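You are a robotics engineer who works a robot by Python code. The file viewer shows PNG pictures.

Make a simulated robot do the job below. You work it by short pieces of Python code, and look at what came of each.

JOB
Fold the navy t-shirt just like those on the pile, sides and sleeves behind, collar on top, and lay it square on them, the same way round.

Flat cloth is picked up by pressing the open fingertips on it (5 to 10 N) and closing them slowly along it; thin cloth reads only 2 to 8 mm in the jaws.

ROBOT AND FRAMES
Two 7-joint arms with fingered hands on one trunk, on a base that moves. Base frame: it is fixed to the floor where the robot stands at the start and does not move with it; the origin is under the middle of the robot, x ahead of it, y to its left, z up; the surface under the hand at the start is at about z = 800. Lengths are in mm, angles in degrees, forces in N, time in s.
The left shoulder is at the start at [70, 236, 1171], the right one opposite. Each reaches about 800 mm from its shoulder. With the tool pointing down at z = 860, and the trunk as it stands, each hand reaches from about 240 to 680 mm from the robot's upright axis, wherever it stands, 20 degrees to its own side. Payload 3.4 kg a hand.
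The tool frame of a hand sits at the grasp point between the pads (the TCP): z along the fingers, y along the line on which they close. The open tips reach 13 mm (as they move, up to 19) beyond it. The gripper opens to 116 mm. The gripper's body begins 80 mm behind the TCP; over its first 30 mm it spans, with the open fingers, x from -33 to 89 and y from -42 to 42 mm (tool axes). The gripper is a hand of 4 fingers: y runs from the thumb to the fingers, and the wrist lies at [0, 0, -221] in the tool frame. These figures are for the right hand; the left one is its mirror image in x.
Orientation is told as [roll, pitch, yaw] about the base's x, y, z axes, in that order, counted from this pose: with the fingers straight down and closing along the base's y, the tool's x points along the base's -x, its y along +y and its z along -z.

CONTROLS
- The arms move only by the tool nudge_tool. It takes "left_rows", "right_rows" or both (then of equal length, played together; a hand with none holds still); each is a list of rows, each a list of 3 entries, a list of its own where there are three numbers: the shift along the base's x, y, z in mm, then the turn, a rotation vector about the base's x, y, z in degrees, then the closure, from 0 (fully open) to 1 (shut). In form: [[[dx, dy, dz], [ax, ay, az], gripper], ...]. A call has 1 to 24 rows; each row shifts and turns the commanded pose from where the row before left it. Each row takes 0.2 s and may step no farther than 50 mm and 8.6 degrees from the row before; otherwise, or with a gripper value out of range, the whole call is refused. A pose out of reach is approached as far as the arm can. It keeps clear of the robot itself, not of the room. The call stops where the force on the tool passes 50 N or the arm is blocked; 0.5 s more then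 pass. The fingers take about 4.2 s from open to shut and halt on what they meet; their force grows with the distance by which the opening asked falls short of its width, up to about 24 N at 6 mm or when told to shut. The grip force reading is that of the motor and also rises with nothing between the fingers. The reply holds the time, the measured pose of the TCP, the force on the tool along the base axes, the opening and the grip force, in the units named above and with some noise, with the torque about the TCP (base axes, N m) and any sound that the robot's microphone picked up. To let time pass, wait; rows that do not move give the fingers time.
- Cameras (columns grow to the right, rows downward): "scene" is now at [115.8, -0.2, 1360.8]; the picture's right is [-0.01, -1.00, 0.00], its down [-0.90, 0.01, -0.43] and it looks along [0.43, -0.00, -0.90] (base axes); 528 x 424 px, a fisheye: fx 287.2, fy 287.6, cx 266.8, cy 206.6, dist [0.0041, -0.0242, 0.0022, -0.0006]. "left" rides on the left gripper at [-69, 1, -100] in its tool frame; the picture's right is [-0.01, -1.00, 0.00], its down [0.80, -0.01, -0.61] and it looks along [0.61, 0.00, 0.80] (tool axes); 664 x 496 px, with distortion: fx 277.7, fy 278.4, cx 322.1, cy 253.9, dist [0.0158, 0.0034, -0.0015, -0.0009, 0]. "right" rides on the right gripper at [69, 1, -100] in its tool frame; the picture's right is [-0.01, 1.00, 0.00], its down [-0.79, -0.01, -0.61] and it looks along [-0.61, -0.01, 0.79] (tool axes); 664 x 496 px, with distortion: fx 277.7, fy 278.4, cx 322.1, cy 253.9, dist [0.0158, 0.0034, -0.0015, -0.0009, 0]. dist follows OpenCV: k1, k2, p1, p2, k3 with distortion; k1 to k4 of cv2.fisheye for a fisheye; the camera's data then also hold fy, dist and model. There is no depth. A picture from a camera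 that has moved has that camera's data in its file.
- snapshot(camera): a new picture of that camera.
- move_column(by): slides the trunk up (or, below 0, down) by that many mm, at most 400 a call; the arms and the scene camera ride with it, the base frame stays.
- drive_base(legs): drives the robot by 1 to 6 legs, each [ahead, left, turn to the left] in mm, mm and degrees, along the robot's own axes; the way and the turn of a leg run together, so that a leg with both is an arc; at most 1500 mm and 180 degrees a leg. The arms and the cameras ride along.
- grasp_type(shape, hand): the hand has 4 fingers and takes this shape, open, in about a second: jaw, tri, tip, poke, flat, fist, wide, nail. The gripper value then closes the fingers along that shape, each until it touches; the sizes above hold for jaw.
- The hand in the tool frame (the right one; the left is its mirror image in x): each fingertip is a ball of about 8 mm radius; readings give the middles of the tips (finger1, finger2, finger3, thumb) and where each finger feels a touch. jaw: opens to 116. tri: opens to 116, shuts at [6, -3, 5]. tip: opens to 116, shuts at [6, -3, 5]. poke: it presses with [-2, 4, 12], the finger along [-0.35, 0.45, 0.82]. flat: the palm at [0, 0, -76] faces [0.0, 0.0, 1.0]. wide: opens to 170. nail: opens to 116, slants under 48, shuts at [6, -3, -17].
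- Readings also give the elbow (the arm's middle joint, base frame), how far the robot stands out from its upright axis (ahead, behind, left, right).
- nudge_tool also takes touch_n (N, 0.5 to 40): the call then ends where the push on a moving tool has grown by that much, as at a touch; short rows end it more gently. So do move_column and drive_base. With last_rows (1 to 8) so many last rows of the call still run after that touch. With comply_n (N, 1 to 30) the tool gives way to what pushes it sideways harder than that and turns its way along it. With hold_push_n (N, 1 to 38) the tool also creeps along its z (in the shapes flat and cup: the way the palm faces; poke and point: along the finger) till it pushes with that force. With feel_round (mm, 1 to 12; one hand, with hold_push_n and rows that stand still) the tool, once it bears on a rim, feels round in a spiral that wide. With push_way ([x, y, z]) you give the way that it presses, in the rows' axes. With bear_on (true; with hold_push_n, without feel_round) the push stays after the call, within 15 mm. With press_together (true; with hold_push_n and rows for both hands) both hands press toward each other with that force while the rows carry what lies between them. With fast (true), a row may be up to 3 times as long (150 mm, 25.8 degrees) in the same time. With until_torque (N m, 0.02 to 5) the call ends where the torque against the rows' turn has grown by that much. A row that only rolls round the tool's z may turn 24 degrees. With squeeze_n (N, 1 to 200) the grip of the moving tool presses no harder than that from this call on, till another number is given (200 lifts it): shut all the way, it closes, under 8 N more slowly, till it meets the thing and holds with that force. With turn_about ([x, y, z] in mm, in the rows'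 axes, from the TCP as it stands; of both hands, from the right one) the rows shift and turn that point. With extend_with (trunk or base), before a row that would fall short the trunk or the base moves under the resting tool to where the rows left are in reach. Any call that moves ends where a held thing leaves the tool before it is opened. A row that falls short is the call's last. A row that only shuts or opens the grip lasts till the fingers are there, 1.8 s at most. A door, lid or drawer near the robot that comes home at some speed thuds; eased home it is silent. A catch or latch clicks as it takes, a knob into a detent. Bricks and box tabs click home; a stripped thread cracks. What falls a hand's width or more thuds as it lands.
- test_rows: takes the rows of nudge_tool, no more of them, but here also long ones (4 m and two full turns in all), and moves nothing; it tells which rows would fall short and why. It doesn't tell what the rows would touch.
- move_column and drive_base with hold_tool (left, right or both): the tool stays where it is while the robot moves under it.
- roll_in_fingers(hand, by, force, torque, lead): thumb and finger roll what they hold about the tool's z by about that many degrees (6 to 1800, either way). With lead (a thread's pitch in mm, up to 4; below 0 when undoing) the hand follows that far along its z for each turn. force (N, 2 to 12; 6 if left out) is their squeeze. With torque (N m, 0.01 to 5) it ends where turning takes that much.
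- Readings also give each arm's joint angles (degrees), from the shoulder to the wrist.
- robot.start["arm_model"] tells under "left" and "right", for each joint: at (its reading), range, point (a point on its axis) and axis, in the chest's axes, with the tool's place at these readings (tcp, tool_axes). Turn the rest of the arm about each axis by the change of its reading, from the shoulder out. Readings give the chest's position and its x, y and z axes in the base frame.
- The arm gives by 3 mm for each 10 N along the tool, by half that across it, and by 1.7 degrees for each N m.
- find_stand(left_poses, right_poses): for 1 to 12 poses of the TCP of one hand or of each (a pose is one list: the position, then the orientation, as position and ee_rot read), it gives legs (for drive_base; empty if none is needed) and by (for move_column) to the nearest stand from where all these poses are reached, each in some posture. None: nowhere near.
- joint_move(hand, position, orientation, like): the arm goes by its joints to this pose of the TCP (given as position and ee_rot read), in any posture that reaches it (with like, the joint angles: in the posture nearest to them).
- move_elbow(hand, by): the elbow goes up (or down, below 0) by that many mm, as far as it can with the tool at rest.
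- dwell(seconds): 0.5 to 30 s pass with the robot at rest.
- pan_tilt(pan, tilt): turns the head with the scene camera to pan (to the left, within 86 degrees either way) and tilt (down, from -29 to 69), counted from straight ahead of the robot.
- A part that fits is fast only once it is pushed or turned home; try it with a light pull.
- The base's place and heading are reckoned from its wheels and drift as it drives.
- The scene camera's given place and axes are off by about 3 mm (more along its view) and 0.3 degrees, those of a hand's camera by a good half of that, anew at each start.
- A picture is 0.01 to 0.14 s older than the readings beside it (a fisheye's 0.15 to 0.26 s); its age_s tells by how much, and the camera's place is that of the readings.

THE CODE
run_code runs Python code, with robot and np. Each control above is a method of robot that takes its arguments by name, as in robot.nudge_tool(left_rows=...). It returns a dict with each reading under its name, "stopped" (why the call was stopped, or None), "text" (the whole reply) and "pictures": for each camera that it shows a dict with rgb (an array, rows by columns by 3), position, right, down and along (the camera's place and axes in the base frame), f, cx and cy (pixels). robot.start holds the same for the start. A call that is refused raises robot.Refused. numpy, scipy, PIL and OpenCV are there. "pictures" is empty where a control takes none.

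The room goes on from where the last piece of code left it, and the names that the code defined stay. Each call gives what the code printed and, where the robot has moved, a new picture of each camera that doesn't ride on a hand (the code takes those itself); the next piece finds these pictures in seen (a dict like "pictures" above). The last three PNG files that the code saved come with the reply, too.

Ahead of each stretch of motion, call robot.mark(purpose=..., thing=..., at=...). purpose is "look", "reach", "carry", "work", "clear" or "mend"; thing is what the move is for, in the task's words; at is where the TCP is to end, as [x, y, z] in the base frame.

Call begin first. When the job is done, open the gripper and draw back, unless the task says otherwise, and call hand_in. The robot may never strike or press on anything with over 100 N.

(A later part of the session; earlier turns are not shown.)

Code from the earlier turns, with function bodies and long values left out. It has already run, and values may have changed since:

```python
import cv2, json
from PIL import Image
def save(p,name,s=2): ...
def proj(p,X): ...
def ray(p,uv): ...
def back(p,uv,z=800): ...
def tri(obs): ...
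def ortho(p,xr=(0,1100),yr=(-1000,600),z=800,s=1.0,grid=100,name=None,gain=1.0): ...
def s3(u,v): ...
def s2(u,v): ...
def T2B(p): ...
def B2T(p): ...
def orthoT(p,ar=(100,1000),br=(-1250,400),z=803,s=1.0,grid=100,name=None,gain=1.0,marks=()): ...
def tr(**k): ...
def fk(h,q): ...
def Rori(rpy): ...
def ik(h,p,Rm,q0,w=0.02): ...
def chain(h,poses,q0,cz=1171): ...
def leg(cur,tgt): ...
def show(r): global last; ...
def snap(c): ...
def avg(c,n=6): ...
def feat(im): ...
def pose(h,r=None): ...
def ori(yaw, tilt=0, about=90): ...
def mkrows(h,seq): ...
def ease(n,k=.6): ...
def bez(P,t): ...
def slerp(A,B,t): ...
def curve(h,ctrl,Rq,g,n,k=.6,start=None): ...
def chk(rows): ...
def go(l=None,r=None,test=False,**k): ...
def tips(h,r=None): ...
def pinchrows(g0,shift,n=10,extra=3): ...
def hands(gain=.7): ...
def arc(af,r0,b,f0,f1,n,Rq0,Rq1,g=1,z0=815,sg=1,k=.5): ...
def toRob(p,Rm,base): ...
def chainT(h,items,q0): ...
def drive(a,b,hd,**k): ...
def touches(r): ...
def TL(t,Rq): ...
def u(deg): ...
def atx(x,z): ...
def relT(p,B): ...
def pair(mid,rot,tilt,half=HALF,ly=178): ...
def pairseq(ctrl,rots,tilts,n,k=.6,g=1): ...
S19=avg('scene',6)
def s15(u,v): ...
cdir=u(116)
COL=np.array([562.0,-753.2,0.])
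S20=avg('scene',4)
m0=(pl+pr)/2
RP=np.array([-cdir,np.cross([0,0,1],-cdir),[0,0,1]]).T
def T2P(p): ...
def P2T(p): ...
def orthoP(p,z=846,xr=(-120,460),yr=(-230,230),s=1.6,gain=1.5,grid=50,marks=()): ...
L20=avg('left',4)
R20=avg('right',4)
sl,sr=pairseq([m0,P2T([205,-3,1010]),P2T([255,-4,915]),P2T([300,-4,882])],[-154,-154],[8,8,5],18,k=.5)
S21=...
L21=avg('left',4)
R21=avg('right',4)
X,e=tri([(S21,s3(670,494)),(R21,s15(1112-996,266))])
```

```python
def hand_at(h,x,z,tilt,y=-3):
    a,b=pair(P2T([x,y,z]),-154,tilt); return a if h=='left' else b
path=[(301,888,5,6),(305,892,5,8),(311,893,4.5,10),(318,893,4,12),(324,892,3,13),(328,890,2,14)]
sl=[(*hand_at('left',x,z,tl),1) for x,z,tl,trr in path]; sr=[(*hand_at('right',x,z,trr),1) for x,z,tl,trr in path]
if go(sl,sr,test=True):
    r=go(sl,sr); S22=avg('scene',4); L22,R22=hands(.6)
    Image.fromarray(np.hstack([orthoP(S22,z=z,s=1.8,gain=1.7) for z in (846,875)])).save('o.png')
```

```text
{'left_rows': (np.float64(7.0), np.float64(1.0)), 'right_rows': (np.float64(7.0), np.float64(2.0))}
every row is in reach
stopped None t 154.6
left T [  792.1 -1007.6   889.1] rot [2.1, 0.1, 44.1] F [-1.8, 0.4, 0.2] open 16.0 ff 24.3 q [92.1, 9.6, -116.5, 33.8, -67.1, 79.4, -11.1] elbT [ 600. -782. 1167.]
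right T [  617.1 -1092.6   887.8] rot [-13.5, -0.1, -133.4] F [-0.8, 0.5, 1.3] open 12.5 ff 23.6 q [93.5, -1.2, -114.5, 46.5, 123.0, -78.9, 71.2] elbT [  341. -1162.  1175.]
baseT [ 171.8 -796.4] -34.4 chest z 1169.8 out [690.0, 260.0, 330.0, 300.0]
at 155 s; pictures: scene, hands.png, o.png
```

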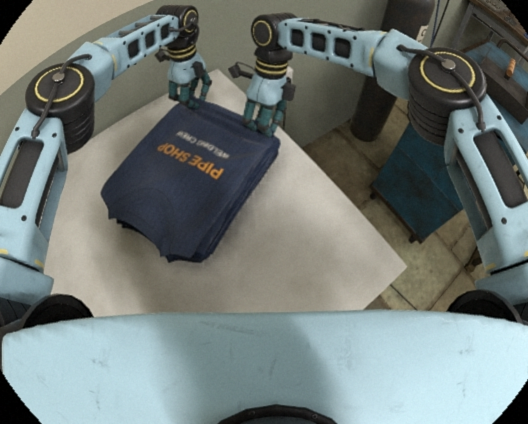

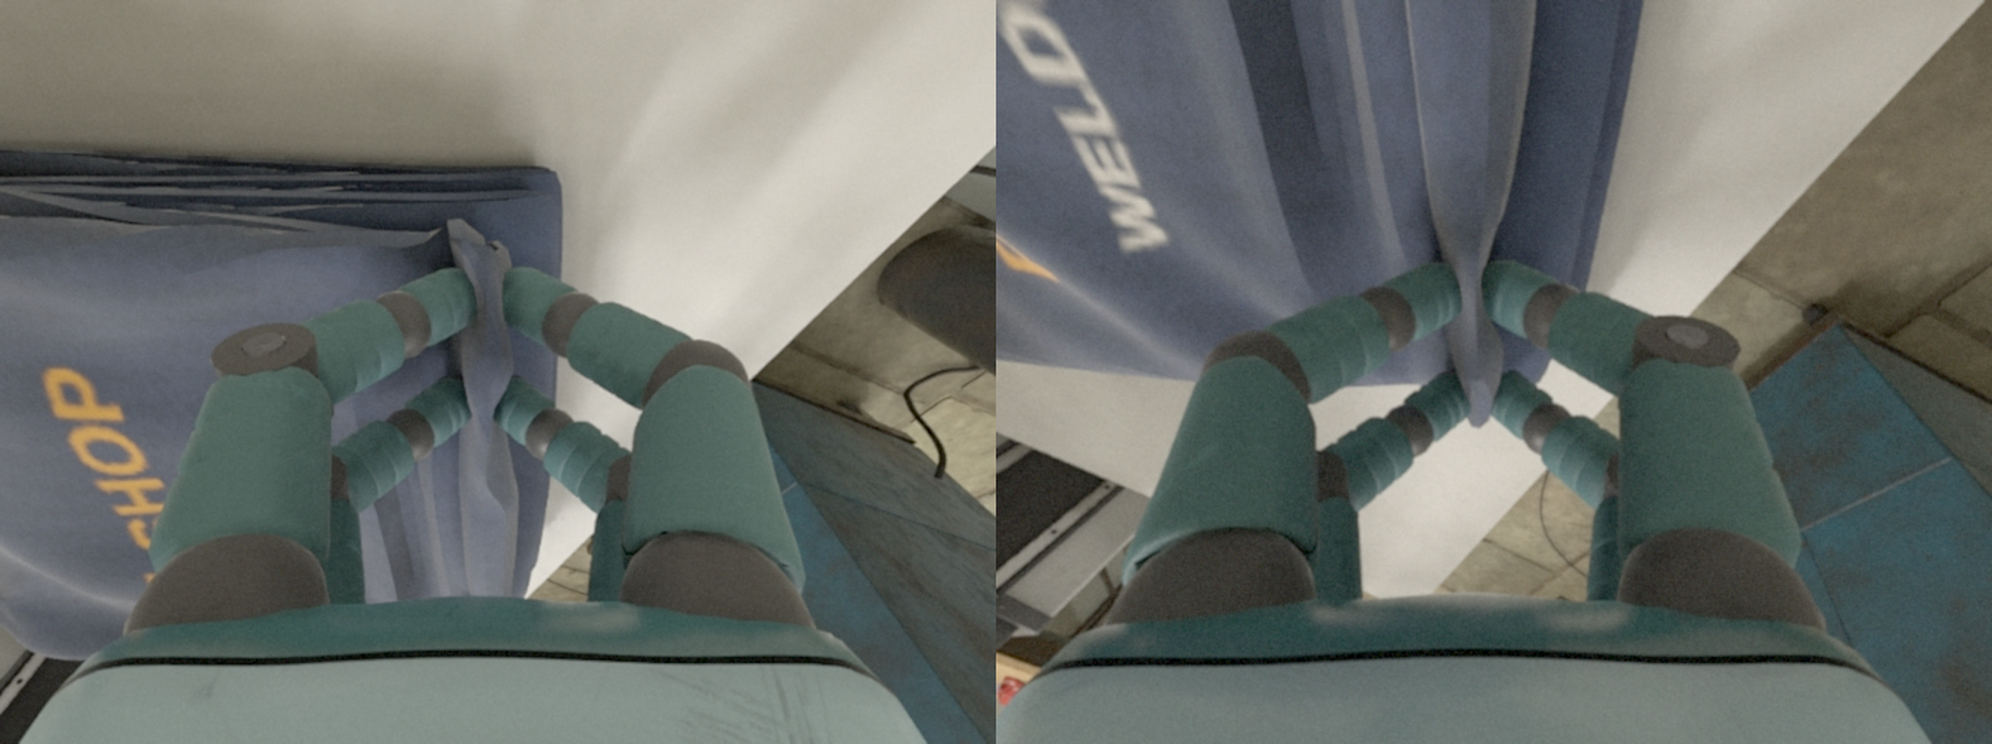

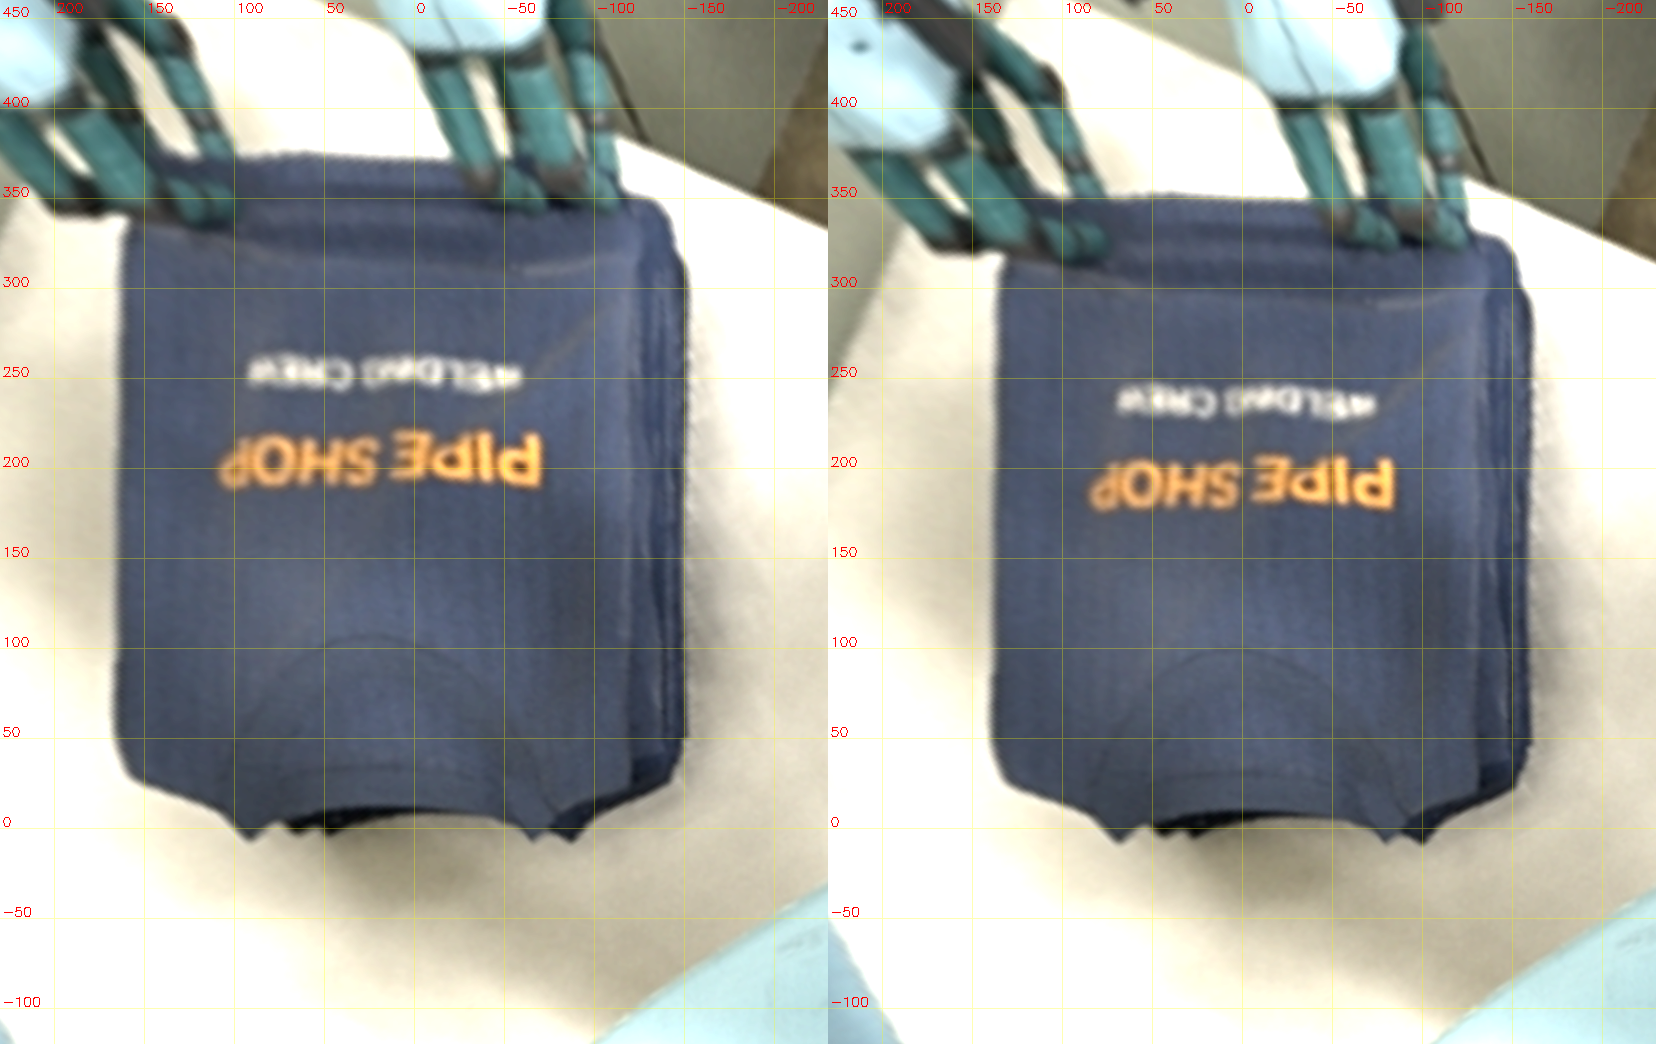

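```python
robot.mark(purpose='clear',thing='folded navy t-shirt on the pile',at=list(T2B(hand_at('left',335,950,0)[0])))
gs=[.95,.9,.85,.8,.75,.7,.65,.6,.55,.55,.55,.55]
xs=[328,329,330,332,334,336,338,340,342,343,343,342]; zs=[890,890,891,892,893,895,898,903,911,921,931,938]
sl=[(*hand_at('left',x,z,2-(x-328)*.35),g) for x,z,g in zip(xs,zs,gs)]; sr=[(*hand_at('right',x,z-1,14-(x-328)*.35),g) for x,z,g in zip(xs,zs,gs)]
if go(sl,sr,test=True):
    r=go(sl,sr); S23=avg('scene',4); L23,R23=hands(.6); save(S23,'scene.png',3)
    Image.fromarray(np.hstack([orthoP(S23,z=z,s=1.8,gain=1.7) for z in (846,875)])).save('o.png')
```

```text
{'left_rows': (np.float64(10.0), np.float64(0.7)), 'right_rows': (np.float64(10.0), np.float64(0.7))}
every row is in reach
stopped None t 158.4
left T [  796.7 -1018.7   937. ] rot [-3.2, 0.1, 44.8] F [0.2, 0.6, -0.3] open 50.6 ff 0.0 q [98.4, 14.7, -114.7, 43.2, -67.4, 77.6, -6.7] elbT [ 610. -760. 1198.]
right T [  622.  -1104.8   936.6] rot [-9.0, 0.1, -133.6] F [-0.2, -0.4, -0.4] open 51.2 ff 0.0 q [100.9, 0.7, -115.4, 51.6, 123.5, -79.9, 74.1] elbT [  334. -1169.  1210.]
baseT [ 171.8 -796.4] -34.4 chest z 1169.9 out [710.0, 260.0, 360.0, 300.0]
at 158 s; pictures: scene, hands.png, scene.png, o.png
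```

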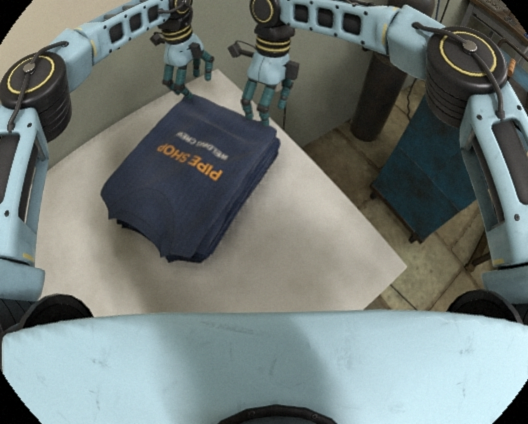

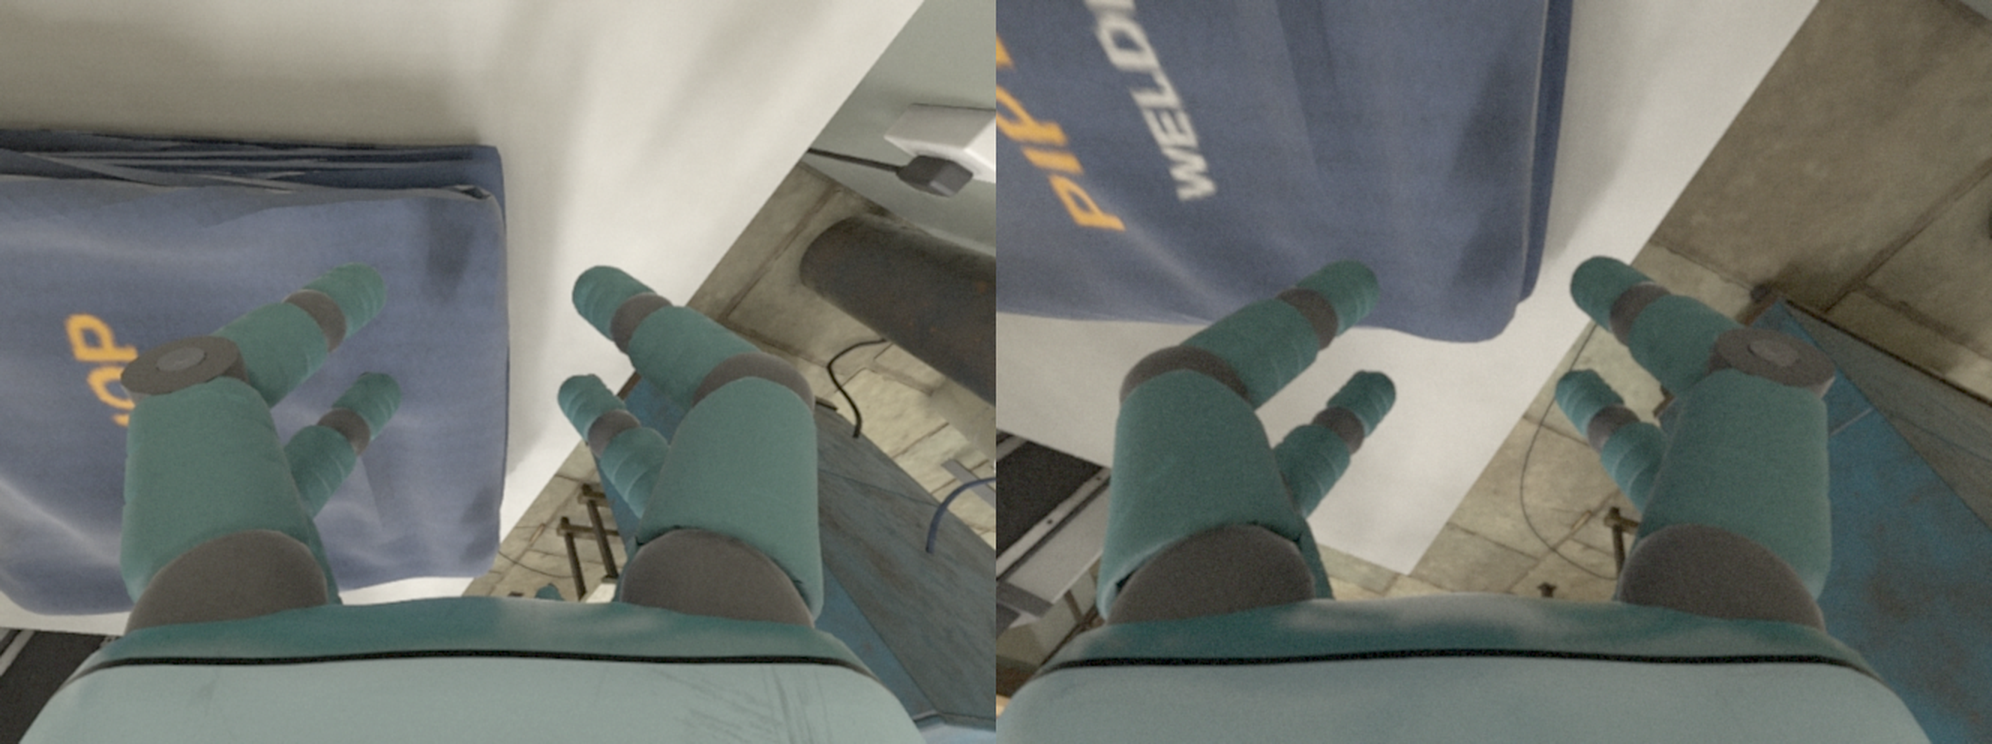

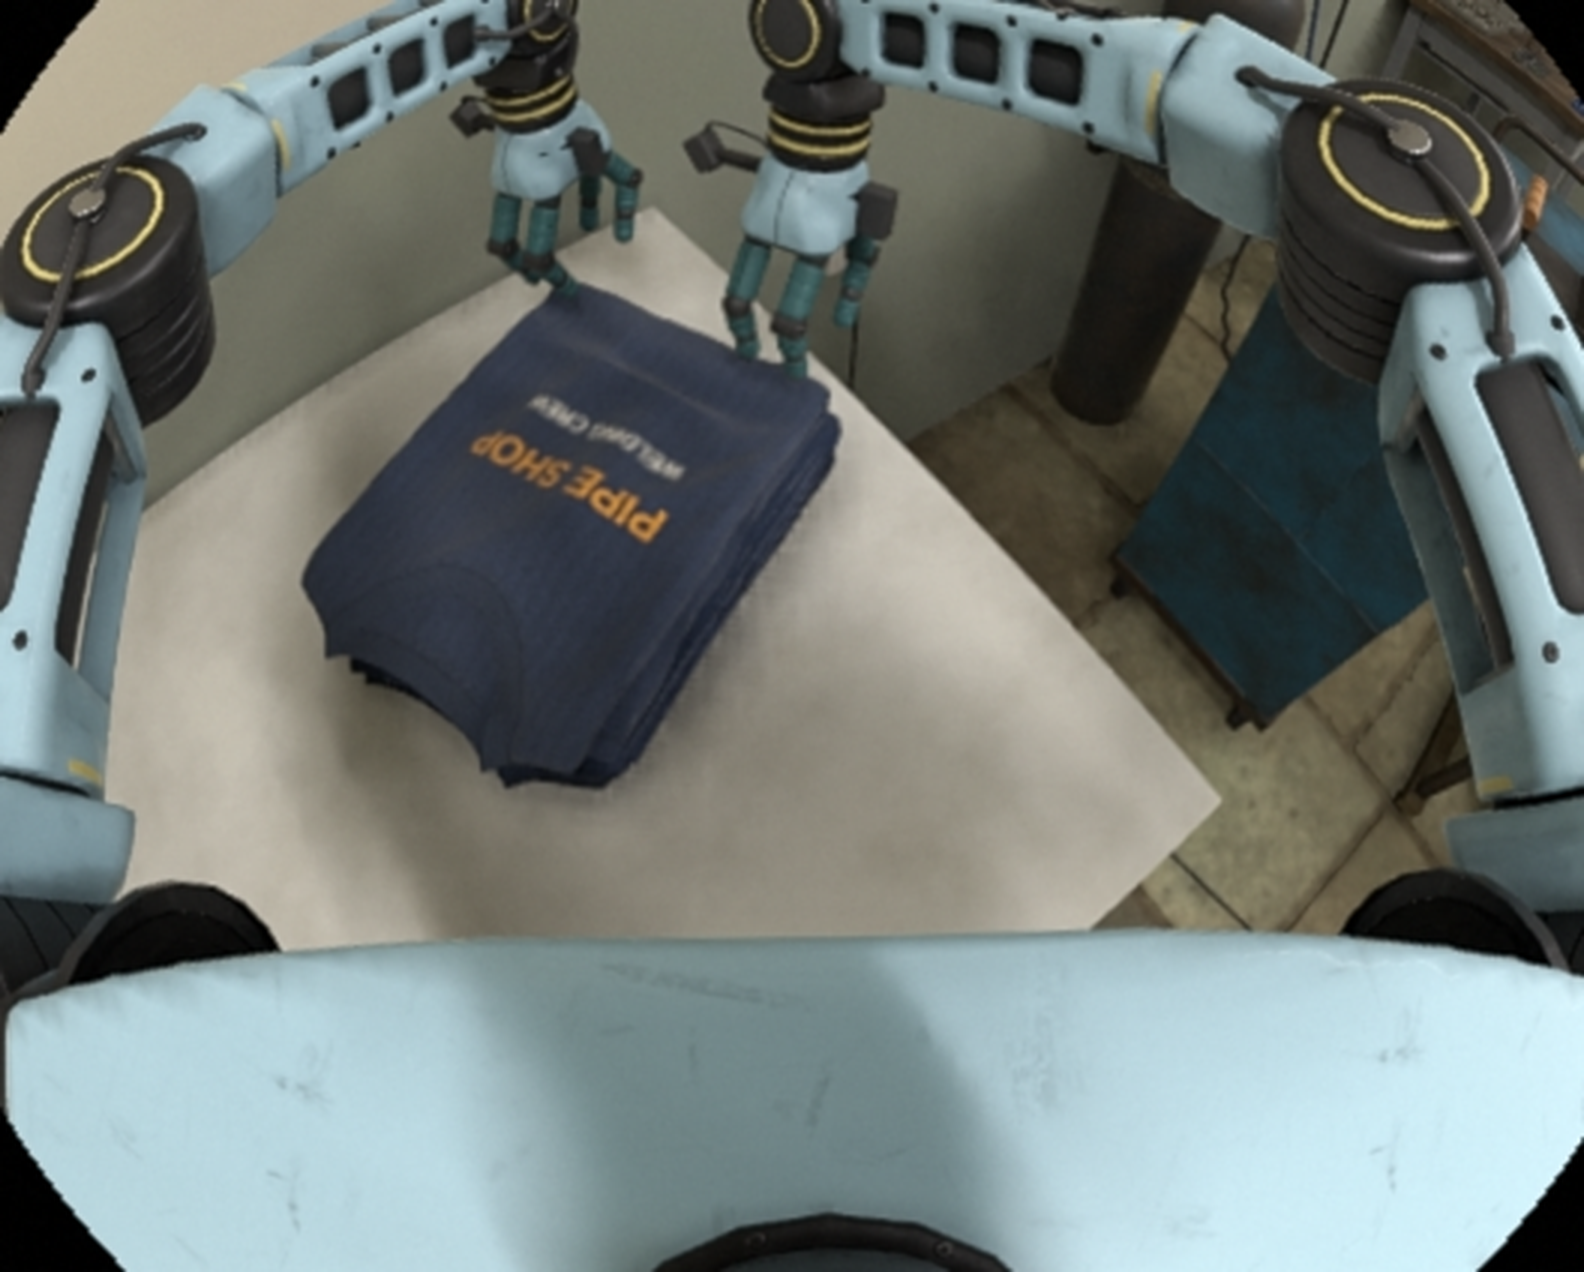

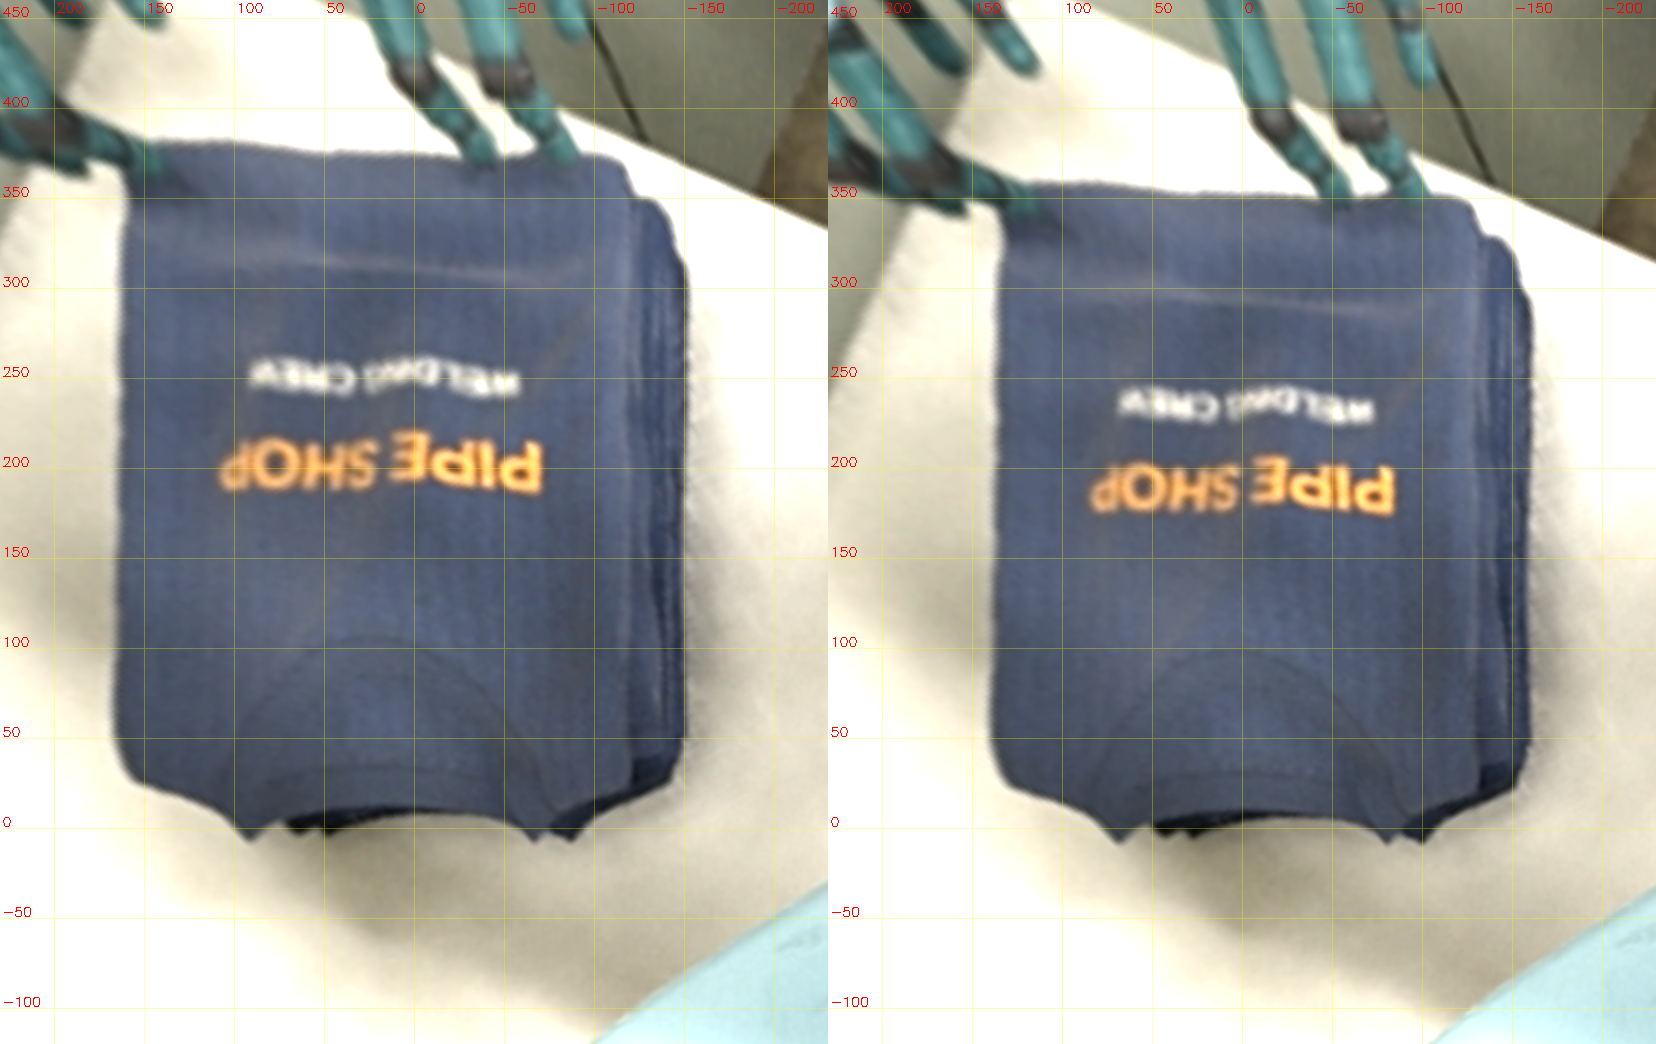

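```python
pL,RL=pair(P2T([170,0,1080]),-154,0,half=150)[0]; pR,RR=pair(P2T([170,-40,1080]),-154,0,half=150)[1]
sl=curve('left',[P2T([325,105,1030]),pL],RL,0,12); sr=curve('right',[P2T([325,-115,1030]),pR],RR,0,12)
if go(sl,sr,test=True):
    robot.mark(purpose='clear',thing='folded navy t-shirt on the pile',at=list(T2B(pL)))
    r=go(sl,sr); S24=avg('scene',4); L24,R24=hands(.6); save(S24,'scene.png',3)
    Image.fromarray(np.hstack([orthoP(p,z=875,s=1.8,gain=1.7) for p in (L24,S24)])).save('o.png')
```

```text
{'left_rows': (np.float64(26.9), np.float64(0.3)), 'right_rows': (np.float64(28.4), np.float64(1.0))}
every row is in reach
stopped None t 161.5
left T [ 771.4 -839.5 1080.2] rot [0.3, 0.1, 44.7] F [-0.1, -0.2, 0.2] open 115.5 ff 0.0 q [126.5, 49.2, -118.7, 83.4, -67.3, 93.3, -2.9] elbT [ 608. -581. 1276.]
right T [ 465.  -989.8 1080.2] rot [-0.4, 0.0, -133.4] F [-0.4, -0.2, 0.1] open 115.2 ff 0.0 q [132.8, 16.2, -105.8, 106.7, 129.4, -78.0, 110.1] elbT [  238. -1192.  1347.]
baseT [ 171.8 -796.4] -34.4 chest z 1169.2 out [600.0, 260.0, 500.0, 340.0]
at 162 s; pictures: scene, hands.png, scene.png, o.png
```

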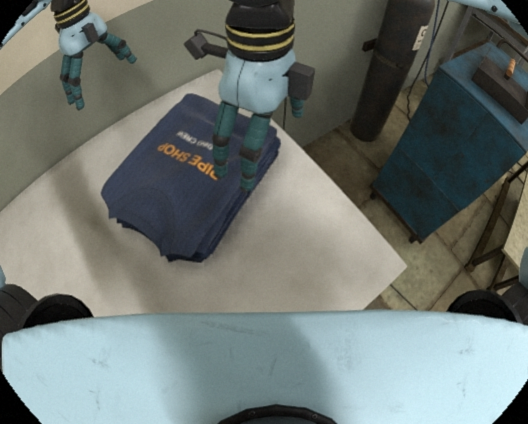

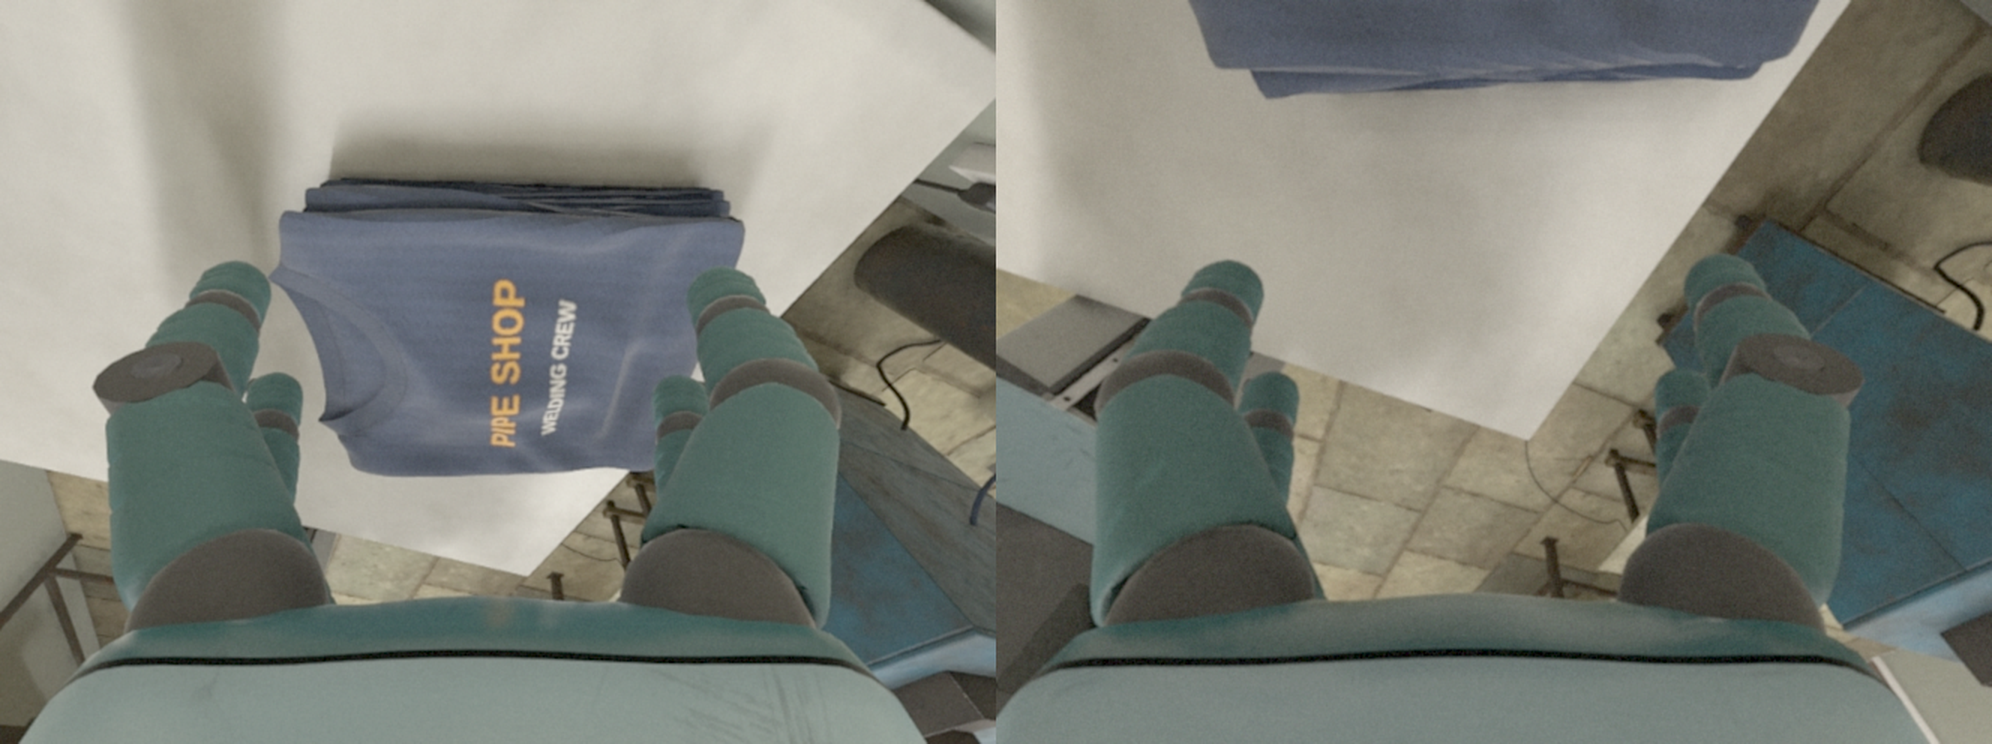

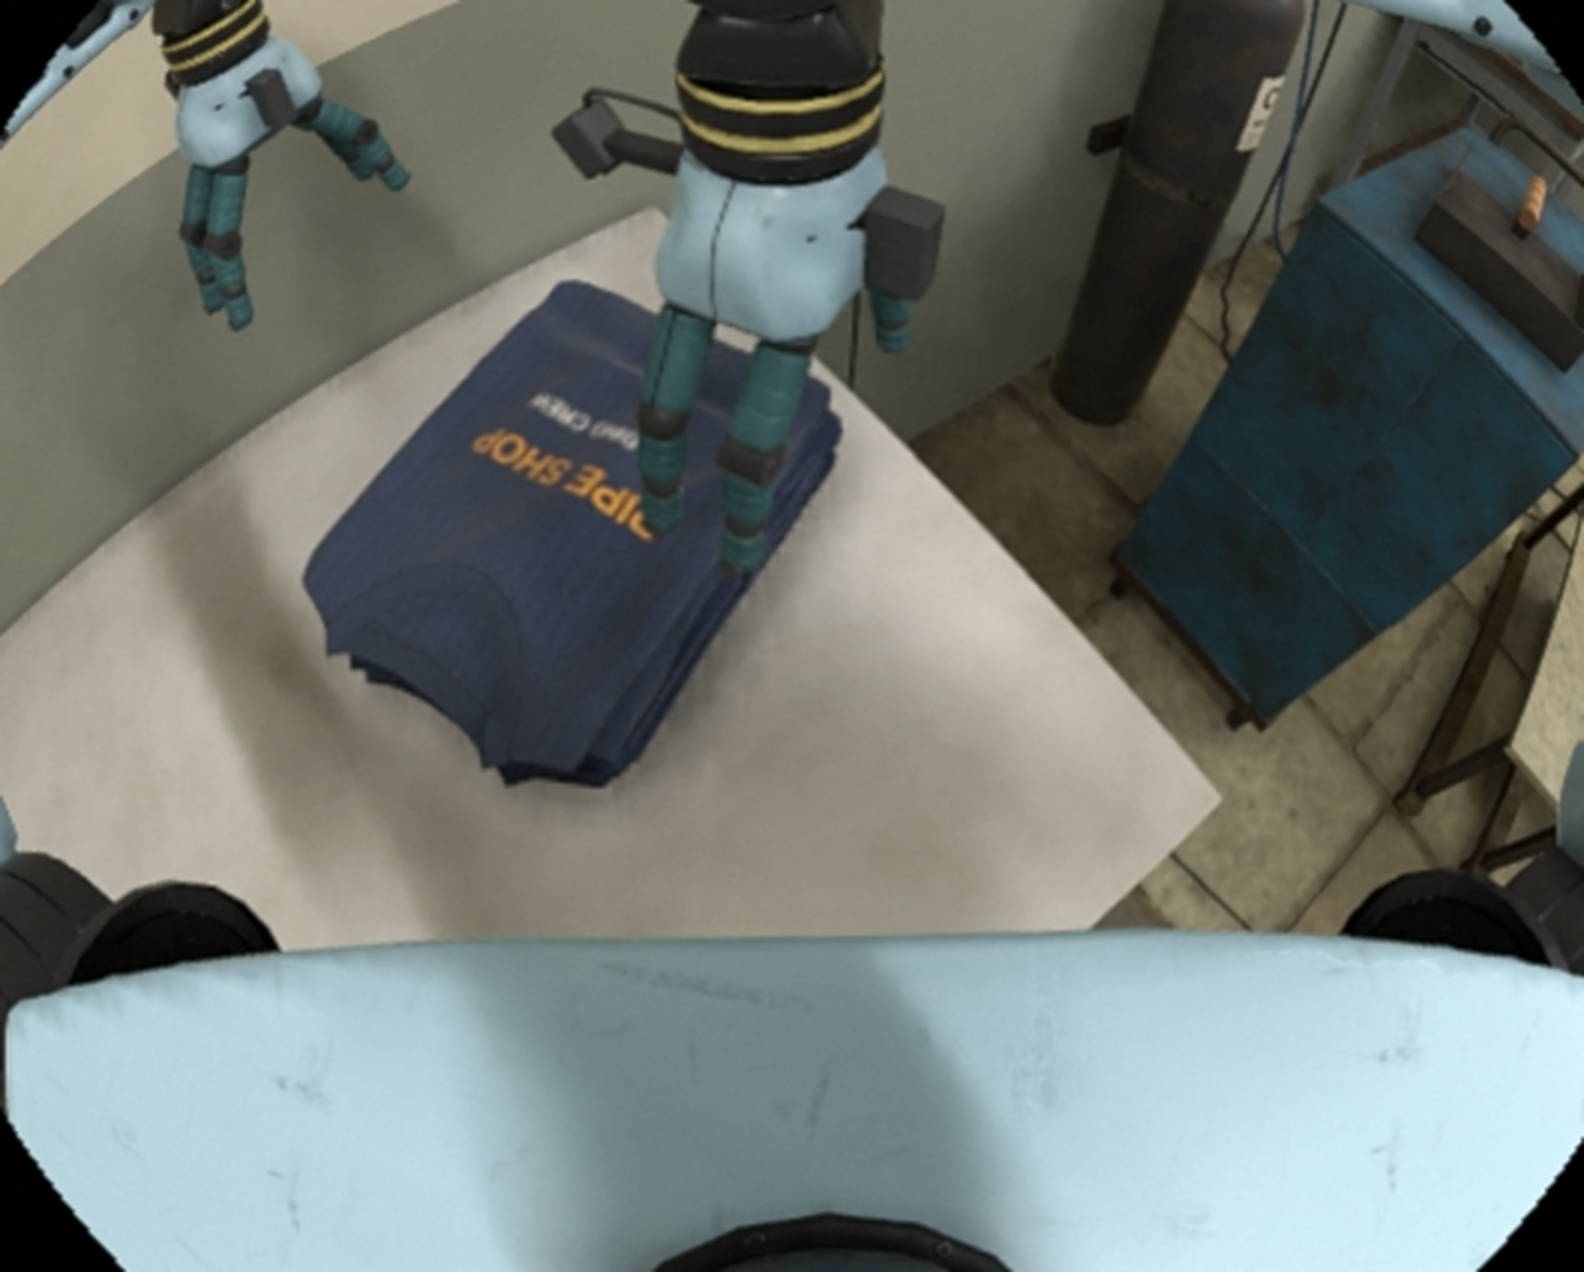

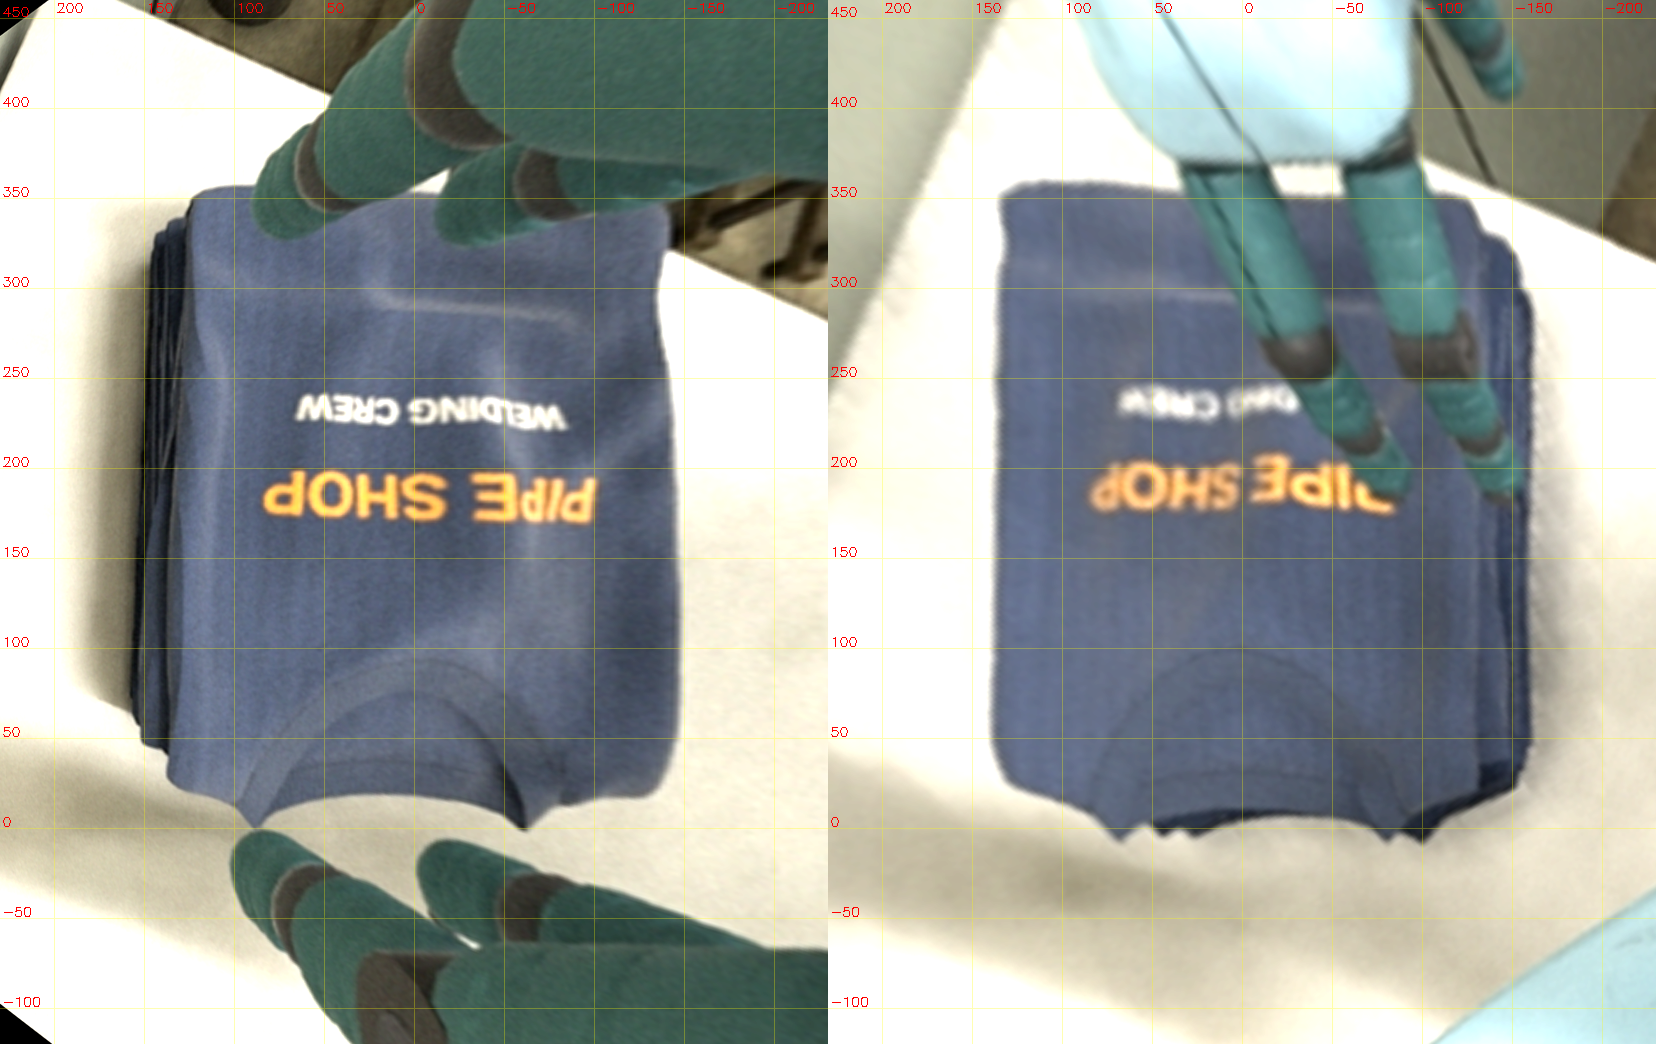

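Request:
hand_in()

```text
Handed in.
```

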